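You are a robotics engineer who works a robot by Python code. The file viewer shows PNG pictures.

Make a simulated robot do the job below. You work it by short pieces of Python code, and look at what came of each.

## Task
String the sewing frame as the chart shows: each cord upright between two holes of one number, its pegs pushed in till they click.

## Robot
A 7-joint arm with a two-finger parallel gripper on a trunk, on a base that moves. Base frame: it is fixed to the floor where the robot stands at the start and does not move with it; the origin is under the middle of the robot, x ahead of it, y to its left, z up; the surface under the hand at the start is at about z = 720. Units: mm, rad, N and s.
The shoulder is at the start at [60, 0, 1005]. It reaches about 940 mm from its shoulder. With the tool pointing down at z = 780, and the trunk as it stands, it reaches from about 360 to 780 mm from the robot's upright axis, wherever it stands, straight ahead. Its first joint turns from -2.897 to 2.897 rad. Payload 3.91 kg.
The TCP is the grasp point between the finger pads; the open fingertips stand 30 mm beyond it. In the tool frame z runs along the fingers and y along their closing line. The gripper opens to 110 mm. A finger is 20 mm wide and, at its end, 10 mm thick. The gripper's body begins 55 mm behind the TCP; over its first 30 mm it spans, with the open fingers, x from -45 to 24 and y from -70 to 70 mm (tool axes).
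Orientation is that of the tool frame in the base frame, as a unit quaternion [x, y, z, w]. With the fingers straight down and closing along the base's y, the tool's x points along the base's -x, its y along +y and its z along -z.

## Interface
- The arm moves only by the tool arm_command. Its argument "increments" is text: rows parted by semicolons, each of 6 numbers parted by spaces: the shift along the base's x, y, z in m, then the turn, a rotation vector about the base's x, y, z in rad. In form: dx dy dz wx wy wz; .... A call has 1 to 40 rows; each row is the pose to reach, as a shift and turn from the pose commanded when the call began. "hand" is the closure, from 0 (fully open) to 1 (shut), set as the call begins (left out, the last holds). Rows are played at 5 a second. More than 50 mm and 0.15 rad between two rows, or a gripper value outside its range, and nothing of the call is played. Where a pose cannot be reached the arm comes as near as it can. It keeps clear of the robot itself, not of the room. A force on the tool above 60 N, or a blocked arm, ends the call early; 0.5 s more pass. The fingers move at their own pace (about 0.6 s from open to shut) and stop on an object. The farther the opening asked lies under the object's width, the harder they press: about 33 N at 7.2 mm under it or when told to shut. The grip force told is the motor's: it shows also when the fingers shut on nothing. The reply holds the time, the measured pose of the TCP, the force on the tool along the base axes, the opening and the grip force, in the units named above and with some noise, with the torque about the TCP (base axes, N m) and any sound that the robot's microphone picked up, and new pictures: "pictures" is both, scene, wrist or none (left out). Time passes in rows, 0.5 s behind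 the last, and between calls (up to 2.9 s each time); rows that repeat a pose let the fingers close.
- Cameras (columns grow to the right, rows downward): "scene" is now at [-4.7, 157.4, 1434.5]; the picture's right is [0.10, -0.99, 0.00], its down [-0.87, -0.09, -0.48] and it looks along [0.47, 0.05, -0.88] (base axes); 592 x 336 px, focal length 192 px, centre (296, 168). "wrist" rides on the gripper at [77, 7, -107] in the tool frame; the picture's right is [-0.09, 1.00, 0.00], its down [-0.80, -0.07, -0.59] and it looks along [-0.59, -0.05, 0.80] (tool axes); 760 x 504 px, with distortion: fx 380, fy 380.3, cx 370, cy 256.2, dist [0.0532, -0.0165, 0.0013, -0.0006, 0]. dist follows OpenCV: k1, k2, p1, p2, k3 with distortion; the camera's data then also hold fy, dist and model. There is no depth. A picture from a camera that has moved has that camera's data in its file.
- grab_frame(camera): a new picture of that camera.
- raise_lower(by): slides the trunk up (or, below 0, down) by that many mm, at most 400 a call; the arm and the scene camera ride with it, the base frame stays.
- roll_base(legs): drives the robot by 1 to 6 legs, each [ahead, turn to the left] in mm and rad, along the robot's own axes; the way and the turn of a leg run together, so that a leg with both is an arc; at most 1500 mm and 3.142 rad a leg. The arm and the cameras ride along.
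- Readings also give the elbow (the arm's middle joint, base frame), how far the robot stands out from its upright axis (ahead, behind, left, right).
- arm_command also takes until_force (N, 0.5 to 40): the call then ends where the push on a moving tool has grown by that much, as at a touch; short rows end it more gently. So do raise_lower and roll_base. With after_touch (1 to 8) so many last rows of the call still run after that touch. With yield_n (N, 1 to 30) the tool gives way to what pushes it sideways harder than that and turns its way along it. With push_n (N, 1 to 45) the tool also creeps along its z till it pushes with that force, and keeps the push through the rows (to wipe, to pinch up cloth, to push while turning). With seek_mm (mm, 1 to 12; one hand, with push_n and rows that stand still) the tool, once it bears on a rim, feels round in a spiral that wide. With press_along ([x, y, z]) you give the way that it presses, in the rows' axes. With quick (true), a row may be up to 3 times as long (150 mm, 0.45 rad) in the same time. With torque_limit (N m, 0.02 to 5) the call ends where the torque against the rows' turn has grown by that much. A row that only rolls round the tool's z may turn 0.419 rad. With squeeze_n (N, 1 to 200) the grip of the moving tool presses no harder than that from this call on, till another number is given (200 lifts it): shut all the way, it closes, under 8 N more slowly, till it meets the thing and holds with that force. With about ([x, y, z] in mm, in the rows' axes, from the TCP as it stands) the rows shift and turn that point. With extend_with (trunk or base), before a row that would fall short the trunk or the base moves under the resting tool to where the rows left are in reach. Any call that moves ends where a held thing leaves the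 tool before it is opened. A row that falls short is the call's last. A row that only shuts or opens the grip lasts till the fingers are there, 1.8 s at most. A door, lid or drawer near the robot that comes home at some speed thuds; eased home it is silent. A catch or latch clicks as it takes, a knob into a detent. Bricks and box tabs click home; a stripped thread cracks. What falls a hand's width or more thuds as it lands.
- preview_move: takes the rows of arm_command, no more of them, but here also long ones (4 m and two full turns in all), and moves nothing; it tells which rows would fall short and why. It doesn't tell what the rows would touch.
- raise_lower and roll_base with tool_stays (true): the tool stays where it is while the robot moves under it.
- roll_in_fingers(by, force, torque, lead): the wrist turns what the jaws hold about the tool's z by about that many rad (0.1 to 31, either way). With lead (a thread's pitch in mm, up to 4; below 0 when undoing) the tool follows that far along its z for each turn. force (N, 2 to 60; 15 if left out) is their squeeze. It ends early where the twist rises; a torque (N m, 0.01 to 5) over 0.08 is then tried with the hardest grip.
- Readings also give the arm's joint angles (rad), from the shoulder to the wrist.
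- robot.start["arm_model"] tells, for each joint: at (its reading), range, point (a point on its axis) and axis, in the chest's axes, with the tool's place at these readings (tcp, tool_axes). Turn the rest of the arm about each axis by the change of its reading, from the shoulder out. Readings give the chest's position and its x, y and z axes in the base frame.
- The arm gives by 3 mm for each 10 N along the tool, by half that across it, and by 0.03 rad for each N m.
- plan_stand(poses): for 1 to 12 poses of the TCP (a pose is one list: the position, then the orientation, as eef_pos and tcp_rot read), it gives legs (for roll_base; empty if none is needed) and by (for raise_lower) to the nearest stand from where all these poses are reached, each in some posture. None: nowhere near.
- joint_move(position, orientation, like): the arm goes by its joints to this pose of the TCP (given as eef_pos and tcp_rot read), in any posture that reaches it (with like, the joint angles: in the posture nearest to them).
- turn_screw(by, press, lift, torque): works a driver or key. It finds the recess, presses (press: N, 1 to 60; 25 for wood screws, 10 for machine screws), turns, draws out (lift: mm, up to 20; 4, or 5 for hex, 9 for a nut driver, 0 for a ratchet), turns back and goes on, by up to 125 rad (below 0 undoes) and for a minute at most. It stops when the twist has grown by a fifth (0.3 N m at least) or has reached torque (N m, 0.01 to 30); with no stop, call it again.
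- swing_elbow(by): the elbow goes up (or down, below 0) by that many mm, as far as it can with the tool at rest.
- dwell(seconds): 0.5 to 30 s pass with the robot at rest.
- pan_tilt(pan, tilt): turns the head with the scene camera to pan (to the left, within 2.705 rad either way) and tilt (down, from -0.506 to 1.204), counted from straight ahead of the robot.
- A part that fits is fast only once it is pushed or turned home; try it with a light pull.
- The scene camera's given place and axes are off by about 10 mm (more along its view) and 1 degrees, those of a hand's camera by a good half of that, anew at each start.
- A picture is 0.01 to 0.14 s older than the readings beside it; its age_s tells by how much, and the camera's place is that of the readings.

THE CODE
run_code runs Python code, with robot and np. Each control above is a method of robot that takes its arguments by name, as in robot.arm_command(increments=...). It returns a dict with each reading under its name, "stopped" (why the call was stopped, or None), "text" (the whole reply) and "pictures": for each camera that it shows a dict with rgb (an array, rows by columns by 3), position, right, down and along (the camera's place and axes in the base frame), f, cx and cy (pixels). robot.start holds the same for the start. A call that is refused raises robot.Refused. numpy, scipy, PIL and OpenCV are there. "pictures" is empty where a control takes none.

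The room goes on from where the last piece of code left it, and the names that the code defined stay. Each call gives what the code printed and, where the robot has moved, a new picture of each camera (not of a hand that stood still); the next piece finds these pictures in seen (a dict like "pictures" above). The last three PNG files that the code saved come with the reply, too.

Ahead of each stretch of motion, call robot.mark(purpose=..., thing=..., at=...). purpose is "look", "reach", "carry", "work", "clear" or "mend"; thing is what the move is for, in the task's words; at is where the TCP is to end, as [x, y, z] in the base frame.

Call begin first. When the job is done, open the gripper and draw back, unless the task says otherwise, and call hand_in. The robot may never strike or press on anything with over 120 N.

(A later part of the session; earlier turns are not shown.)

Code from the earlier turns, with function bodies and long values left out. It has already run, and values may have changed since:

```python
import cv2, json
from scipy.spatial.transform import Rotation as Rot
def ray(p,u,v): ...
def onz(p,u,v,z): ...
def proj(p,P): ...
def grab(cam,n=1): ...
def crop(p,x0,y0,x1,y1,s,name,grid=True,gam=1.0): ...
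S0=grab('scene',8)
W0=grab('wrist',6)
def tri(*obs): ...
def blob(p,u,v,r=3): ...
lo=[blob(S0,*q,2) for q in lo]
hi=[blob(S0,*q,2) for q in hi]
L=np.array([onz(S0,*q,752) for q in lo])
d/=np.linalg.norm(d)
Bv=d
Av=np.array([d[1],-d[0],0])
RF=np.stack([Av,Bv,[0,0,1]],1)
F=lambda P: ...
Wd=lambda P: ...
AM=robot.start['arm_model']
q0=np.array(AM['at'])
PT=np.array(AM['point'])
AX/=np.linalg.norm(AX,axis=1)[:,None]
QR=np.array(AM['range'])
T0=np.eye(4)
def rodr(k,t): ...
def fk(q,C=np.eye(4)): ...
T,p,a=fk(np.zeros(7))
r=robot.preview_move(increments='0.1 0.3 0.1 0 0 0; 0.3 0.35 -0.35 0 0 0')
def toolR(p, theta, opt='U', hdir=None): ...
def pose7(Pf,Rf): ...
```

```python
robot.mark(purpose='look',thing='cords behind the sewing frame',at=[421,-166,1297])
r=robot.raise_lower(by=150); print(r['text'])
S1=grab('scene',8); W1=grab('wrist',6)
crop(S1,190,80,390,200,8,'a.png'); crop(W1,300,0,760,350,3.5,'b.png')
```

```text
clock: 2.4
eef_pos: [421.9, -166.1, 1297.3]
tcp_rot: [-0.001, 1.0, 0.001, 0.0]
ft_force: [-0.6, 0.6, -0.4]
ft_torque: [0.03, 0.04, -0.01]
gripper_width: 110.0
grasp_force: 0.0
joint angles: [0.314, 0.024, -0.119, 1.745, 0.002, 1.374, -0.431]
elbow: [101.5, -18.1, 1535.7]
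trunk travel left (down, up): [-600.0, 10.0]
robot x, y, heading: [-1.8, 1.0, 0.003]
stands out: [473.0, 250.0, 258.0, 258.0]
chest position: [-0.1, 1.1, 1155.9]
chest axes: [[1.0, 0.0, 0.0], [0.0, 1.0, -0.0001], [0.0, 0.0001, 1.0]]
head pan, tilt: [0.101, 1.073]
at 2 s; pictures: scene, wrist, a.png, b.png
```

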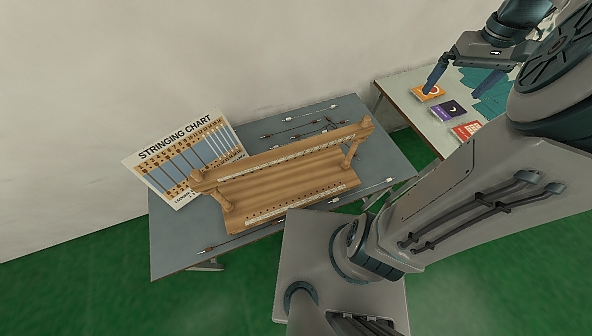

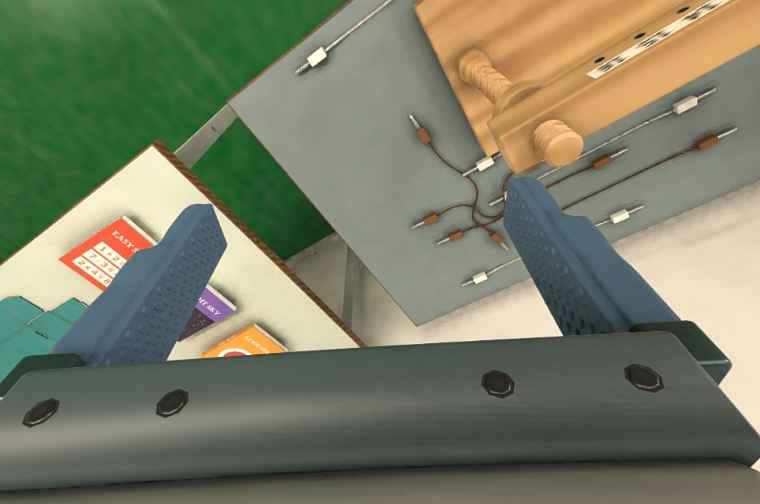

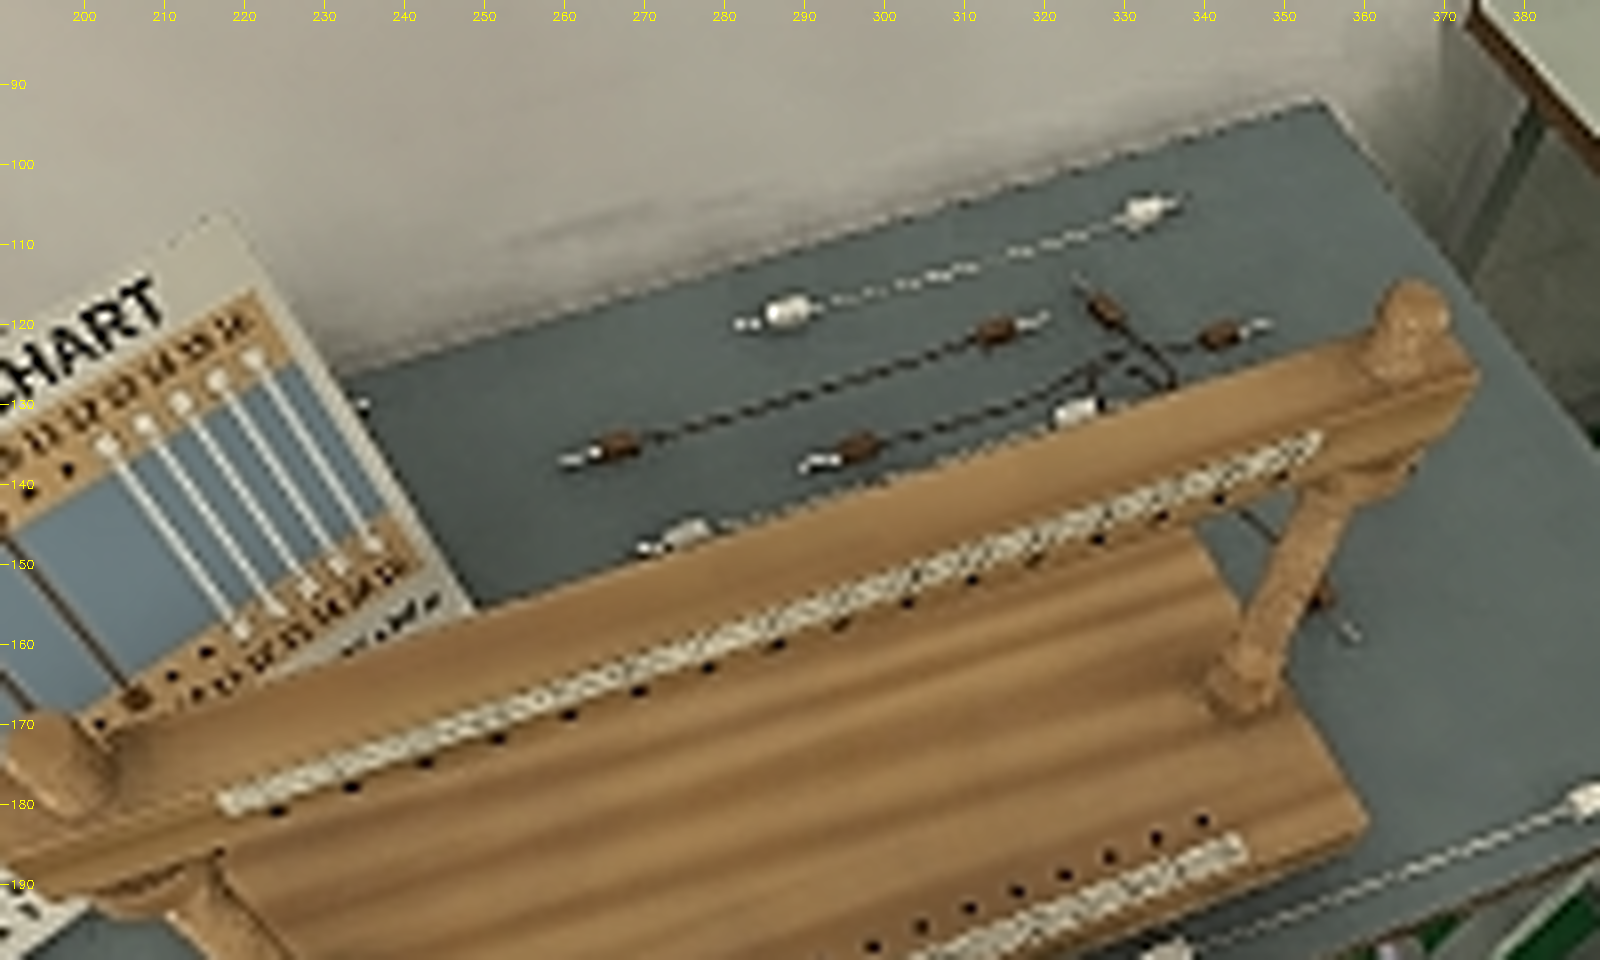

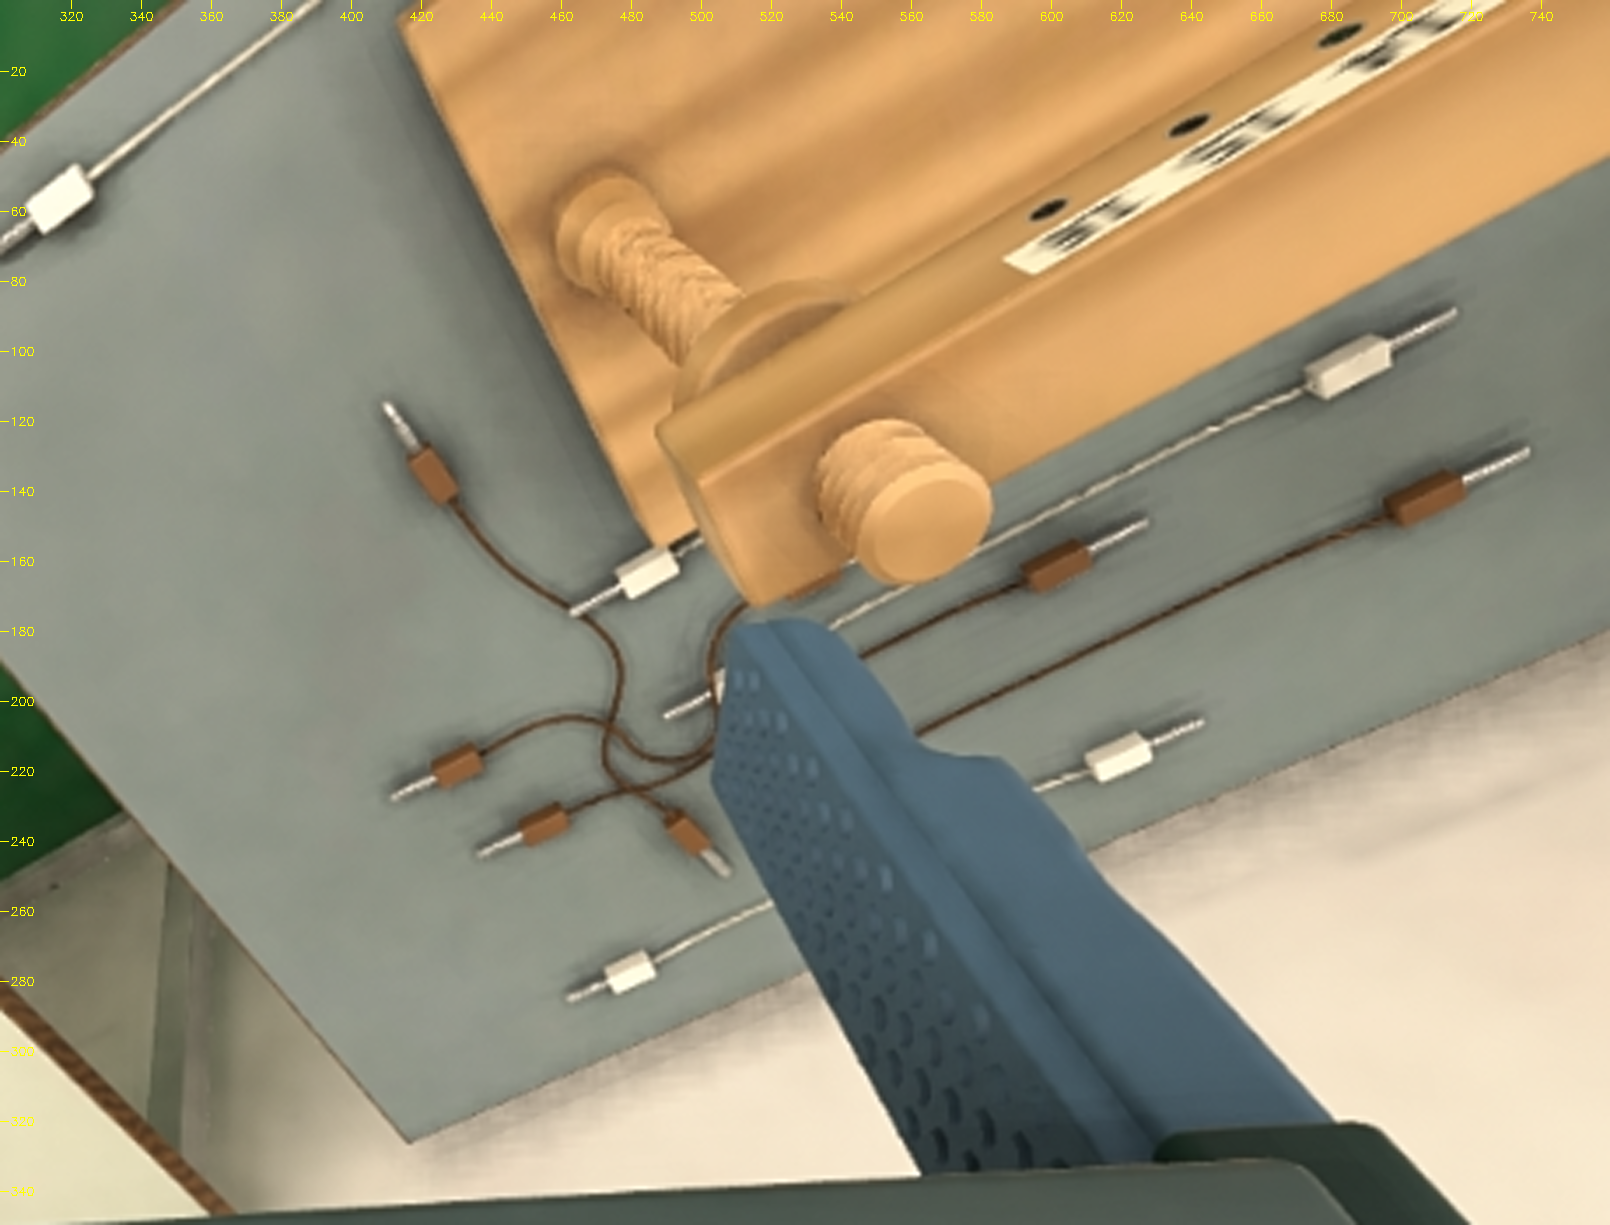

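```python
rs=[robot.grab_frame(camera='wrist') for i in range(6)]
print(rs[0]['text'])
for r in rs: print(r.get('eef_pos'),r.get('tcp_rot'),r['pictures']['wrist']['position'],r['pictures']['wrist']['along']*1000,r.get('clock'))
print('wall',F(onz(S0,0,252.5,0)),F(onz(S0,122,213,0)),F(onz(S0,407,119,0)),F(onz(S0,429,112,0)))
for n,o in dict(H16=[(W0,742,113.7),(W1,599,59.5)],corner=[(W0,428,18),(W1,414,5)],post=[(W0,705,274),(W1,564,148.5)],wt=[(W0,279,97),(W1,296,72.5)],bt=[(W0,419,147),(W1,409.5,115)],fw=[(W0,477,334),(W1,462,284.5)],tc=[(W0,195,131),(W1,227,103)],
   sH1=[(S0,*hi[0]),(S1,224.2,180.8)],sH16=[(S0,*hi[-1]),(S1,349.7,139)],sh16=[(S0,*lo[-1]),(S1,339.7,182)],w5=[(S0,228.3,111.3),(S1,234.7,130)],chTR=[(S0,205,76),(S1,217,105.5)],chTL=[(S0,80.5,136),(S1,121,160)],chBL=[(S0,155.5,199.5),(S1,179,211)]).items():
    X,e=tri(*o); print(n,F(X),e)
crop(S1,110,90,270,230,9,'a.png'); crop(S0,190,90,300,180,12,'b.png')
```

```text
taken
None None [ 344.5 -158.9 1402.7] [ 592.   -51.8 -804.2] None
None None [ 344.5 -158.9 1402.7] [ 592.   -51.8 -804.2] None
None None [ 344.5 -158.9 1402.7] [ 592.   -51.8 -804.2] None
None None [ 344.5 -158.9 1402.7] [ 592.   -51.8 -804.2] None
None None [ 344.5 -158.9 1402.7] [ 592.   -51.8 -804.2] None
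None None [ 344.5 -158.9 1402.7] [ 592.   -51.8 -804.2] None
wall [ 919.2  1985.27    0.  ] [ 911.72 1217.52    0.  ] [  905.27 -1358.83     0.  ] [  901.77 -1622.86     0.  ]
H16 [ 382.99 -172.85 1052.79] [0.2, 0.2]
corner [ 292.07 -271.41  830.24] [0.2, 0.2]
post [ 402.03 -232.5  1121.06] [0.1, 0.1]
wt [ 281.21 -473.18  713.34] [0.1, 0.1]
bt [ 434.71 -345.18  731.42] [0.6, 0.6]
fw [ 831.2  -425.76  736.18] [0.0, 0.0]
tc [ 255.64 -609.63  700.9 ] [0.9, 0.9]
sH1 [ 391.1   261.39 1024.91] [0.3, 0.3]
sH16 [ 390.2  -191.78 1025.77] [0.2, 0.2]
sh16 [ 343.71 -190.26  747.44] [1.0, 1.0]
w5 [902.78 206.59 676.84] [3.9, 3.9]
chTR [832.29 231.16 940.75] [3.4, 3.4]
chTL [651.01 619.76 964.18] [2.4, 2.4]
chBL [454.39 514.54 794.33] [1.2, 1.2]
at 2 s; pictures: a.png, b.png
```

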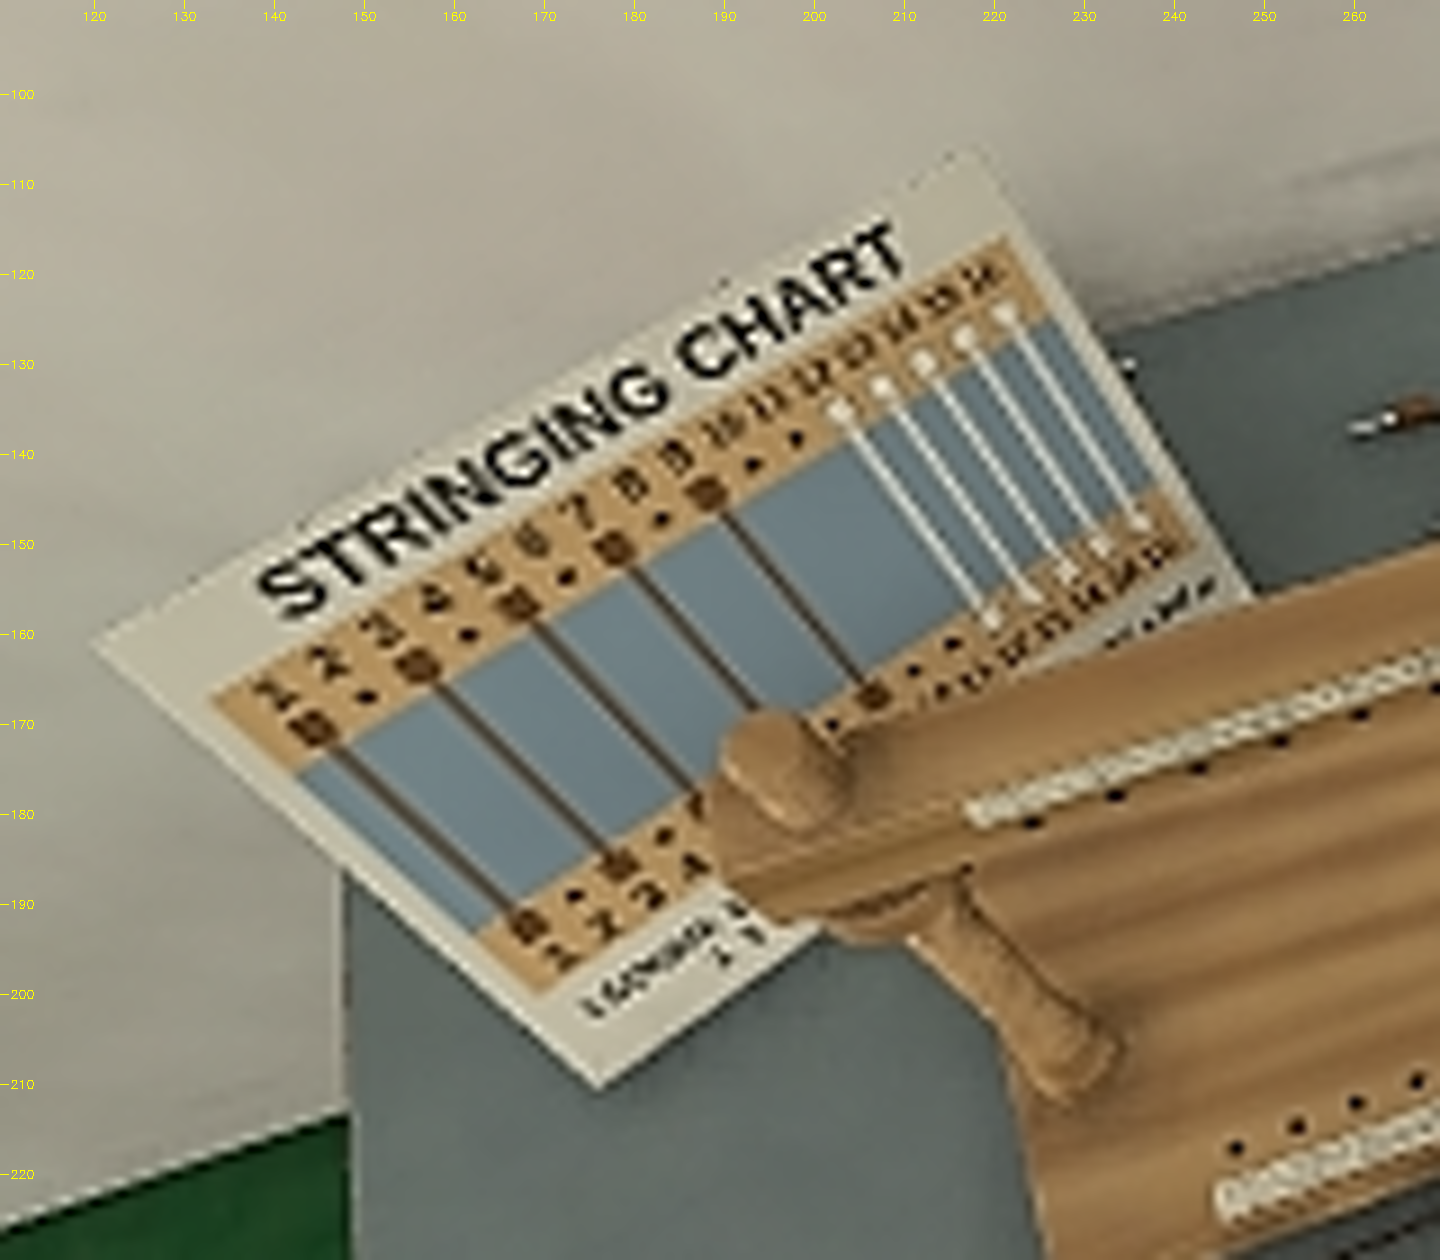

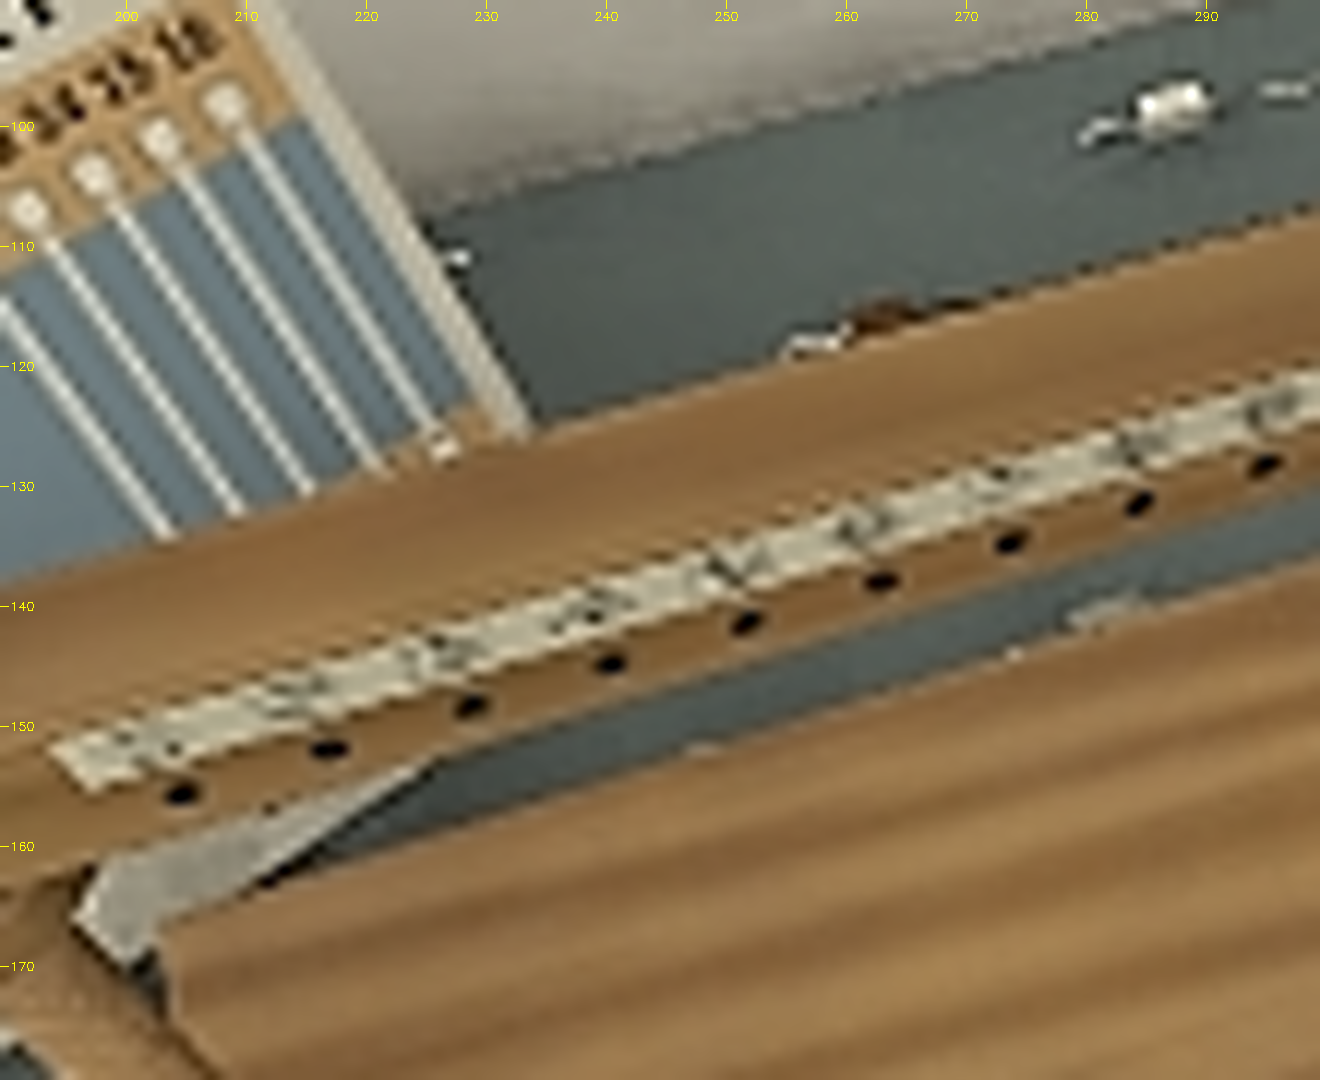

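```python
from scipy.interpolate import CubicSpline, PchipInterpolator
from scipy.optimize import least_squares
def mkT(P,R):
    T=np.eye(4);T[:3,:3]=R;T[:3,3]=P;return T
TF=mkT([0,0,0],RF); TFi=np.linalg.inv(TF); HEAD=np.arctan2(Av[1],Av[0])
def chestF(a,b,z=1156,h=0): return mkT([a,b,z],rodr(np.array([0,0,1.]),h))
def ik(T,qi,C,q3=0.0,it=80,w3=1.0):
    q=np.array(qi,float)
    for k in range(it):
        Tq,p,ax=fk(q,C)
        e=np.r_[(T[:3,3]-Tq[:3,3])/300,Rot.from_matrix(T[:3,:3]@Tq[:3,:3].T).as_rotvec(),w3*(q3-q[2])]
        J=np.zeros((7,7)); J[:3]=np.cross(ax,Tq[:3,3]-p).T/300; J[3:6]=ax.T; J[6,2]=w3
        dq=np.linalg.solve(J.T@J+1e-4*np.eye(7),J.T@e); dq*=min(1,0.3/max(abs(dq).max(),1e-9)); q=np.clip(q+dq,QR[:,0],QR[:,1])
        if abs(dq).max()<1e-5: break
    return q,np.linalg.norm(e[:6])*300
def sbox(P,lo,hi):
    d=np.maximum(np.array(lo)-P,P-np.array(hi)); return np.linalg.norm(np.maximum(d,0),axis=1)+np.minimum(d.max(1),0)
def sseg(P,A,B,r):
    A=np.array(A,float);B=np.array(B,float);t=np.clip((P-A)@(B-A)/((B-A)@(B-A)),0,1);return np.linalg.norm(P-A-t[:,None]*(B-A),axis=1)-r
ENV=dict(table=lambda P:sbox(P,[245,-588,690],[882,672,720]),board=lambda P:sbox(P,[304,-282,720],[557,357,752]),
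 bar=lambda P:sbox(P,[388,-280,1010],[436,352,1068]),postR=lambda P:np.minimum(sseg(P,[411,-249,752],[411,-249,1105],20),sseg(P,[411,-249,1000],[411,-249,1001],38)),
 postL=lambda P:np.minimum(sseg(P,[411,322,752],[411,322,1105],20),sseg(P,[411,322,1000],[411,322,1001],38)),wall=lambda P:900-P[:,0],
 chart=lambda P:np.min([sseg(P,np.array([498,559,720])*(1-t)+np.array([680,170,720])*t,np.array([651,620,964])*(1-t)+np.array([832,231,950])*t,15) for t in np.linspace(0,1,12)],0))
g=np.array([[x,y,z] for x in (-45,-10,24) for y in np.linspace(-70,70,7) for z in (-55,-85,-115)],float)
def bodypts(q,C):
    T,p,ax=fk(q,C); out={}
    S,E,W=p[1],p[3],p[5]; t=np.linspace(0,1,9)[:,None]
    out['upper']=(S+t*(E-S),68); out['fore']=(np.r_[[E],p[4]+t*(W-p[4])],55); out['wrist']=(np.array([W]),62); out['flange']=(W+t*(T[:3,2]*90),48)
    out['hand']=(g@T[:3,:3].T+T[:3,3],0); out['cam']=(np.array([[77,7,-112],[77,-15,-112],[77,25,-112],[50,7,-115]])@T[:3,:3].T+T[:3,3],22)
    out['plate']=(np.array([[x,y,z] for x in (170,) for y in np.linspace(-110,205,6) for z in (-160,-220)])@C[:3,:3].T+C[:3,3],0)
    return out
def clear(q,C,n=3):
    res=[]
    for k,(P,r) in bodypts(q,C).items():
        for e,f in ENV.items(): res.append((round(float(f(P).min()-r)),k,e))
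    return sorted(res)[:n]
def gripT(Pc,p,theta,opt,hdir,d=24):
    R=toolR(p,np.radians(theta),opt,hdir); return mkT(np.array(Pc,float)-R[:,2]*d,R)
DN=[0,0,-1]
def test(name,T,C,qis,q3=0):
    for qi in qis:
        q,e=ik(T,qi,C,q3); print(name,q.round(2),round(e,1),clear(q,C))
qd=[0,.6,0,1.4,0,1.1,0]; qn=[0,1.2,0,2,0,-1.1,0]
for a0 in (-200,):
  C=chestF(a0,-80)
  for b in (-189,-69,23,263):
    test(f'low {b}',gripT([341,b,766],DN,35,'D',[1,0,0]),C,[qn]); test(f'top {b}',gripT([372,b,1029],[1,0,0],18,'U',DN),C,[qd])
  test('W1',gripT([281,-137,727],[0,1,0],35,'D',DN),C,[qd])
  test('W1B',gripT([285,-320,727],[0,-1,0],18,'U',DN),C,[qd])
for a0 in (60,100,140):
  C=chestF(a0,-80); print(a0)
  for n,P,p in (('W4',[822,-103,727],[0,1,0]),('W4r',[820,-390,727],[0,-1,0]),('B2',[754,47,727],[0,1,0]),('W3',[655,10,727],[0,1,0]),('W2',[582,14,727],[0,1,0]),('W2r',[582,-287,727],[0,-1,0])):
    test(n,gripT(P,p,35,'D',DN),C,[qd])
```

```text
low -189 [ 0.36  1.24 -0.    2.18 -0.31 -1.22 -0.1 ] 0.0 [(57, 'hand', 'board'), (63, 'cam', 'table'), (72, 'hand', 'table')]
top -189 [ 0.24  0.44 -0.    1.98  0.18  0.42 -0.4 ] 0.0 [(6, 'hand', 'postR'), (48, 'flange', 'postR'), (50, 'hand', 'bar')]
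low -69 [-0.04  1.25  0.    2.23  0.03 -1.29  0.01] 0.0 [(57, 'hand', 'board'), (63, 'cam', 'table'), (72, 'hand', 'table')]
top -69 [-0.03  0.41 -0.    2.03 -0.02  0.39  0.04] 0.0 [(50, 'hand', 'bar'), (62, 'flange', 'bar'), (93, 'hand', 'postR')]
low 23 [-0.34  1.24  0.    2.18  0.29 -1.23  0.1 ] 0.0 [(57, 'hand', 'board'), (63, 'cam', 'table'), (72, 'hand', 'table')]
top 23 [-0.23  0.43  0.    1.99 -0.17  0.42  0.38] 0.0 [(50, 'hand', 'bar'), (62, 'flange', 'bar'), (110, 'cam', 'bar')]
low 263 [-0.86  1.25 -0.    1.77  0.93 -0.89 -0.12] 0.0 [(57, 'hand', 'board'), (63, 'cam', 'table'), (72, 'hand', 'table')]
top 263 [-0.66  0.65 -0.    1.59 -0.31  0.67  0.88] 0.0 [(7, 'hand', 'postL'), (48, 'flange', 'postL'), (50, 'hand', 'bar')]
W1 [0.42 1.21 0.   1.77 0.97 0.69 0.23] 0.0 [(14, 'hand', 'board'), (40, 'hand', 'postR'), (44, 'flange', 'board')]
W1B [ 0.38  1.13  0.    1.84 -1.39  0.3   2.56] 0.0 [(36, 'hand', 'postR'), (37, 'wrist', 'postR'), (40, 'fore', 'postR')]
60
W4 [0.22 1.68 0.   0.44 0.61 1.23 1.08] 25.4 [(-50, 'upper', 'bar'), (-6, 'fore', 'bar'), (15, 'upper', 'postR')]
W4r [ 0.25  1.87  0.    0.05 -0.62  1.14 -1.59] 30.4 [(-85, 'upper', 'bar'), (-30, 'fore', 'bar'), (-10, 'upper', 'postR')]
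B2 [ 0.01  1.46 -0.    0.99  0.83  0.89  0.96] 0.0 [(23, 'upper', 'bar'), (46, 'hand', 'table'), (58, 'fore', 'bar')]
W3 [0.08 1.28 0.   1.49 1.04 0.73 0.57] 0.0 [(31, 'hand', 'board'), (46, 'hand', 'table'), (69, 'upper', 'bar')]
W2 [0.08 1.21 0.   1.76 1.27 0.64 0.27] 0.0 [(14, 'hand', 'board'), (44, 'flange', 'board'), (46, 'hand', 'table')]
W2r [ 0.16  1.22 -0.    1.75 -1.48  0.6  -0.31] 0.0 [(14, 'hand', 'board'), (44, 'flange', 'board'), (46, 'hand', 'table')]
100
W4 [ 0.23  1.64 -0.    0.58  0.65  1.17  1.01] 0.0 [(-27, 'upper', 'bar'), (8, 'hand', 'wall'), (16, 'wrist', 'wall')]
W4r [ 0.26  1.66  0.    0.52 -0.76  0.94 -1.38] 0.0 [(-34, 'upper', 'bar'), (10, 'hand', 'wall'), (10, 'upper', 'postR')]
B2 [ 0.01  1.37 -0.    1.22  0.93  0.8   0.81] 0.0 [(44, 'upper', 'bar'), (46, 'hand', 'table'), (73, 'flange', 'table')]
W3 [0.08 1.24 0.   1.65 1.15 0.68 0.41] 0.0 [(31, 'hand', 'board'), (46, 'hand', 'table'), (71, 'upper', 'bar')]
W2 [0.09 1.19 0.   1.9  1.41 0.62 0.09] 0.0 [(14, 'hand', 'board'), (44, 'flange', 'board'), (46, 'hand', 'table')]
W2r [ 0.18  1.19 -0.    1.88 -1.65  0.6  -0.12] 0.0 [(14, 'hand', 'board'), (44, 'flange', 'board'), (46, 'hand', 'table')]
140
W4 [ 0.24  1.48 -0.    0.94  0.71  1.02  0.85] 0.0 [(8, 'hand', 'wall'), (16, 'wrist', 'wall'), (18, 'upper', 'bar')]
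W4r [ 0.28  1.49  0.    0.91 -0.9   0.78 -1.17] 0.0 [(10, 'hand', 'wall'), (15, 'upper', 'bar'), (18, 'wrist', 'wall')]
B2 [0.01 1.31 0.   1.41 1.04 0.73 0.66] 0.0 [(46, 'hand', 'table'), (51, 'upper', 'bar'), (73, 'flange', 'table')]
W3 [0.09 1.21 0.   1.79 1.28 0.64 0.24] 0.0 [(31, 'hand', 'board'), (46, 'hand', 'table'), (67, 'upper', 'bar')]
W2 [ 0.1   1.18  0.    2.02  1.55  0.61 -0.1 ] 0.0 [(14, 'hand', 'board'), (44, 'flange', 'board'), (46, 'hand', 'table')]
W2r [ 0.2   1.18 -0.    2.   -1.82  0.62  0.07] 0.0 [(14, 'hand', 'board'), (44, 'flange', 'board'), (46, 'hand', 'table')]
at 2 s; pictures: none, as the robot has not moved
```

```python
robot.mark(purpose='look',thing='floor behind the robot',at=[422,-166,1297])
r=robot.pan_tilt(pan=2.3,tilt=1.0); Sb=r['pictures']['scene']
im=Sb['rgb'].copy()
for a_ in (-250,-450,-700):
    P=proj(Sb,Wd([[a_,b_,0] for b_ in np.linspace(-300,300,13)]))
    for u,v in P: cv2.circle(im,(int(u),int(v)),1,(255,0,0),-1)
crop(im,0,0,592,336,2,'a.png')
```

```text
at 5 s; pictures: scene, wrist, a.png
```

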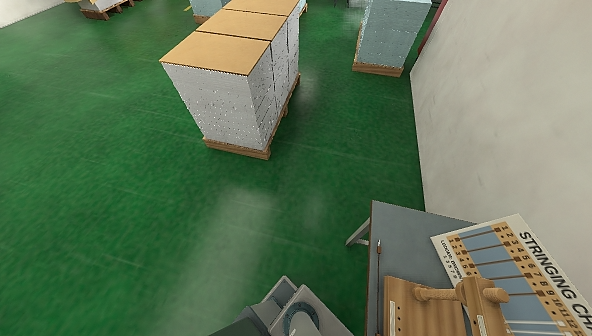

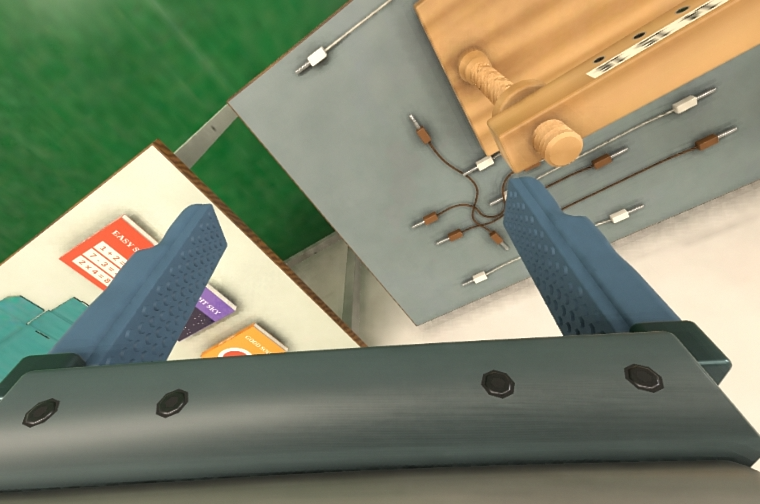

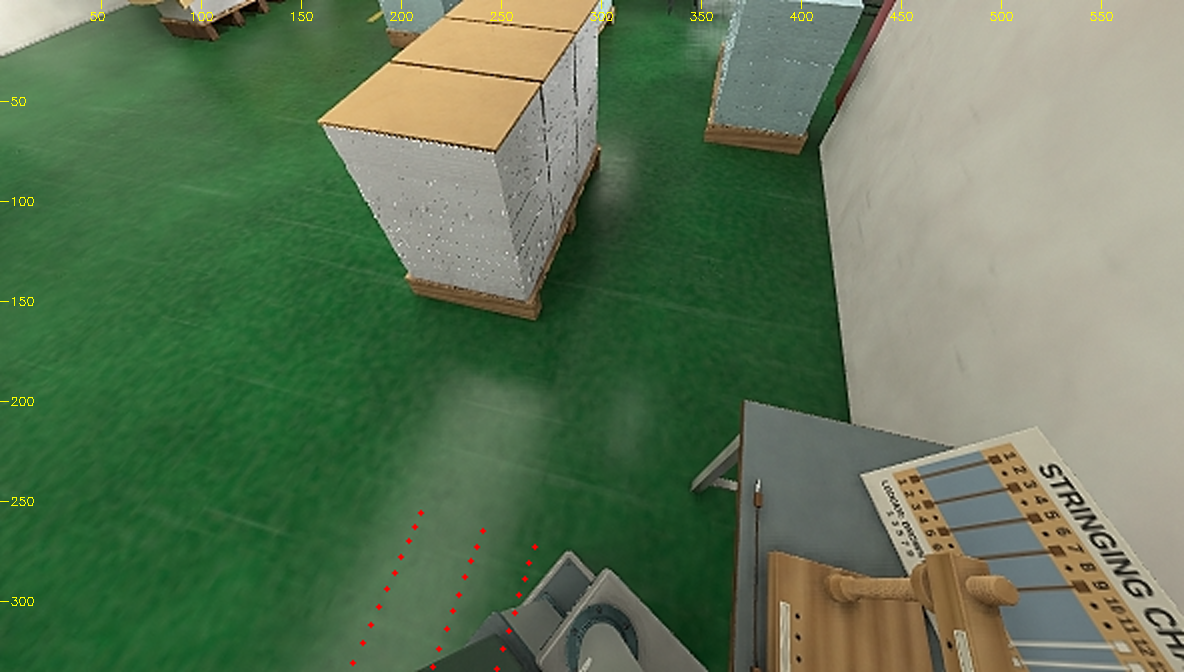

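```python
robot.mark(purpose='reach',thing='white cord in front of the frame',at=list(Wd([220,-166,1297])))
r=robot.pan_tilt(pan=-0.15,tilt=0.95)
r=robot.roll_base(legs=[[0,0.472],[-200,0]]); print(r['text']); LAST=r
S2=grab('scene',6); W2=grab('wrist',4)
print(F(r['eef_pos']),F(r['chest position']))
crop(S2,130,60,460,260,4.5,'a.png'); crop(W2,0,0,760,400,2,'b.png')
```

```text
clock: 10.9
eef_pos: [276.5, -44.4, 1297.4]
tcp_rot: [-0.236, 0.972, -0.001, -0.001]
ft_force: [-0.4, -0.1, 1.0]
ft_torque: [-0.05, 0.04, 0.04]
gripper_width: 110.0
grasp_force: 0.1
joint angles: [0.314, 0.024, -0.117, 1.744, 0.002, 1.374, -0.433]
elbow: [-75.9, -61.7, 1535.5]
trunk travel left (down, up): [-600.0, 10.0]
robot x, y, heading: [-174.1, -92.1, 0.478]
stands out: [473.0, 251.0, 258.0, 258.0]
chest position: [-173.1, -88.5, 1154.1]
chest axes: [[0.8891, 0.4577, -0.0004], [-0.4577, 0.8891, 0.0], [0.0003, 0.0002, 1.0]]
head pan, tilt: [-0.148, 0.949]
[ 225.51 -166.04 1297.4 ] [-194.41    0.55 1154.1 ]
at 11 s; pictures: scene, wrist, a.png, b.png
```

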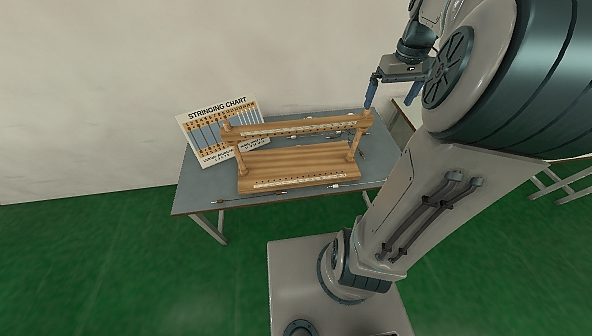

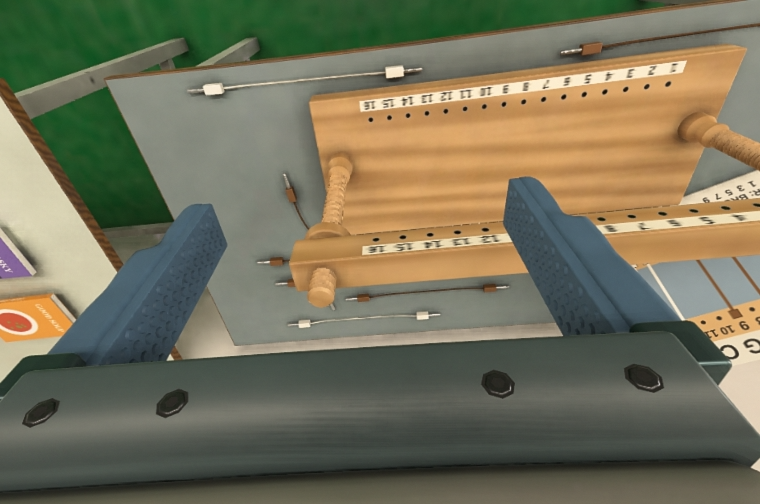

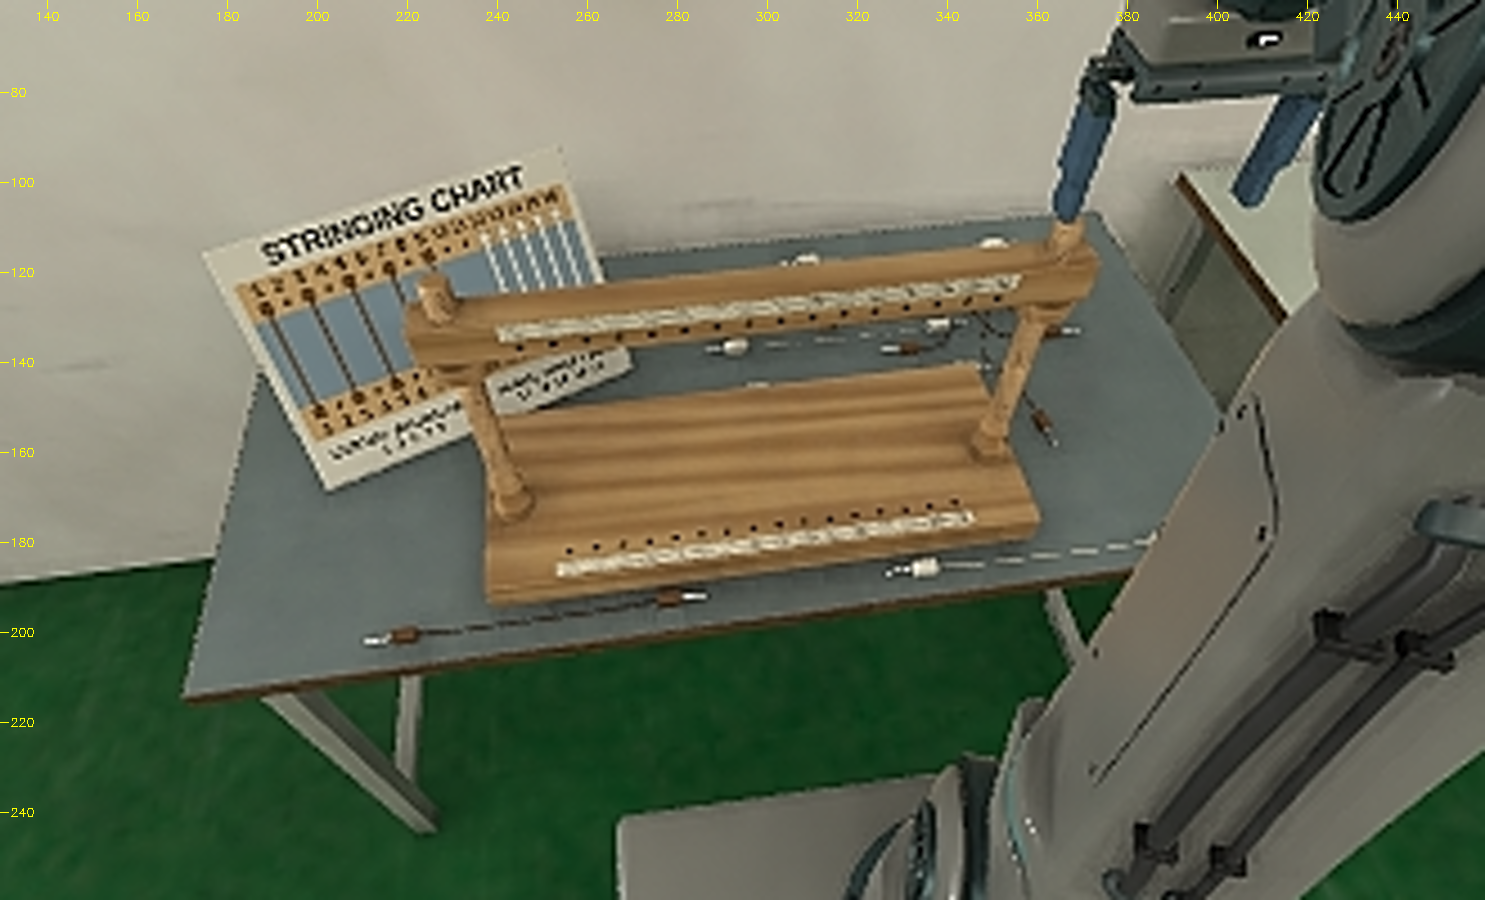

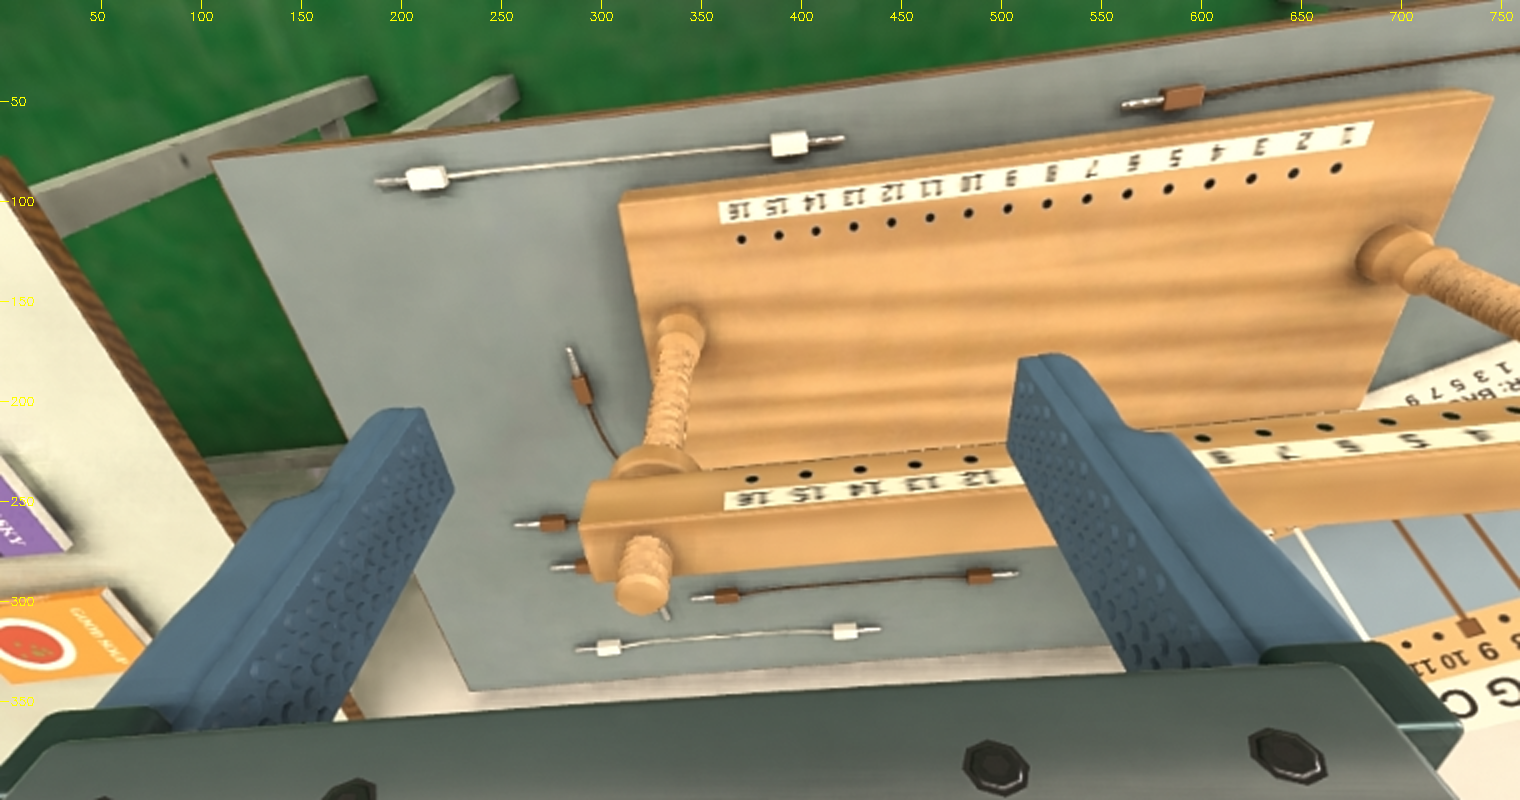

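```python
def camT(p): 
    R=Rot.from_matrix(np.stack([p['right'],p['down'],p['along']],1)).as_matrix(); return mkT(p['position'],R)
def readT(r): return mkT(r['eef_pos'],Rot.from_quat(r['tcp_rot']).as_matrix())
PAIRS=[(readT(robot.start),camT(W0)),(mkT([421.9,-166.1,1297.3],Rot.from_quat([-0.001,1,0.001,0]).as_matrix()),camT(W1)),(readT(LAST),camT(W2))]
for a_,b_ in PAIRS: print(np.linalg.inv(a_)@b_)
def meanT(Ts): return mkT(np.mean([T[:3,3] for T in Ts],0),Rot.from_matrix([T[:3,:3] for T in Ts]).mean().as_matrix())
M0=meanT([np.linalg.inv(a_)@b_ for a_,b_ in PAIRS]); M0[:3,3]=[77.2,7,-106.6]
def aspic(T,p=W0): return dict(position=T[:3,3],right=T[:3,0],down=T[:3,1],along=T[:3,2],f=p['f'],fy=p['fy'],cx=p['cx'],cy=p['cy'],dist=p['dist'])
def onplane(p,u,v,ax,val):
    o,d=ray(p,u,v); return o+d*(val-o[ax])/d[ax]
pt=aspic(M0)
for uv in [(509,179),(530,177),(540,184),(560,213),(585,217),(610,246),(680,322),(612,330),(211,204),(191,205),(160,245),(136,252),(50,353)]: print(uv,onplane(pt,*uv,0,10))
print(proj(pt,[[10,55,30],[-10,55,30],[10,-55,30],[-10,-55,30]]))
crop(W2,480,160,740,380,5,'a.png'); crop(W2,170,50,440,130,5.5,'b.png')
```

```text
[[  -0.09   -0.8    -0.59   77.09]
 [   1.     -0.07   -0.05    7.17]
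 [   0.     -0.59    0.8  -106.19]
 [   0.      0.      0.      1.  ]]
[[  -0.09   -0.8    -0.59   77.39]
 [   1.     -0.07   -0.05    7.57]
 [   0.     -0.59    0.8  -105.39]
 [   0.      0.      0.      1.  ]]
[[  -0.09   -0.8    -0.59   77.02]
 [   1.     -0.07   -0.05    5.47]
 [   0.     -0.6     0.8  -106.52]
 [   0.      0.      0.      1.  ]]
(509, 179) [10.   53.64 27.4 ]
(530, 177) [10.   61.39 27.56]
(540, 184) [10.   62.87 21.31]
(560, 213) [10.   61.87  0.56]
(585, 217) [10.   67.98 -2.89]
(610, 246) [ 10.    67.75 -18.57]
(680, 322) [ 10.    68.11 -47.18]
(612, 330) [ 10.    53.6  -48.52]
(211, 204) [ 10.   -61.79  26.41]
(191, 205) [ 10.   -69.87  26.83]
(160, 245) [ 10.   -69.71  -0.7 ]
(136, 252) [ 10.   -76.19  -3.9 ]
(50, 353) [ 10.   -75.91 -45.08]
[[510.66 175.75]
 [504.21 220.45]
 [230.84 198.38]
 [245.25 239.79]]
at 11 s; pictures: a.png, b.png
```

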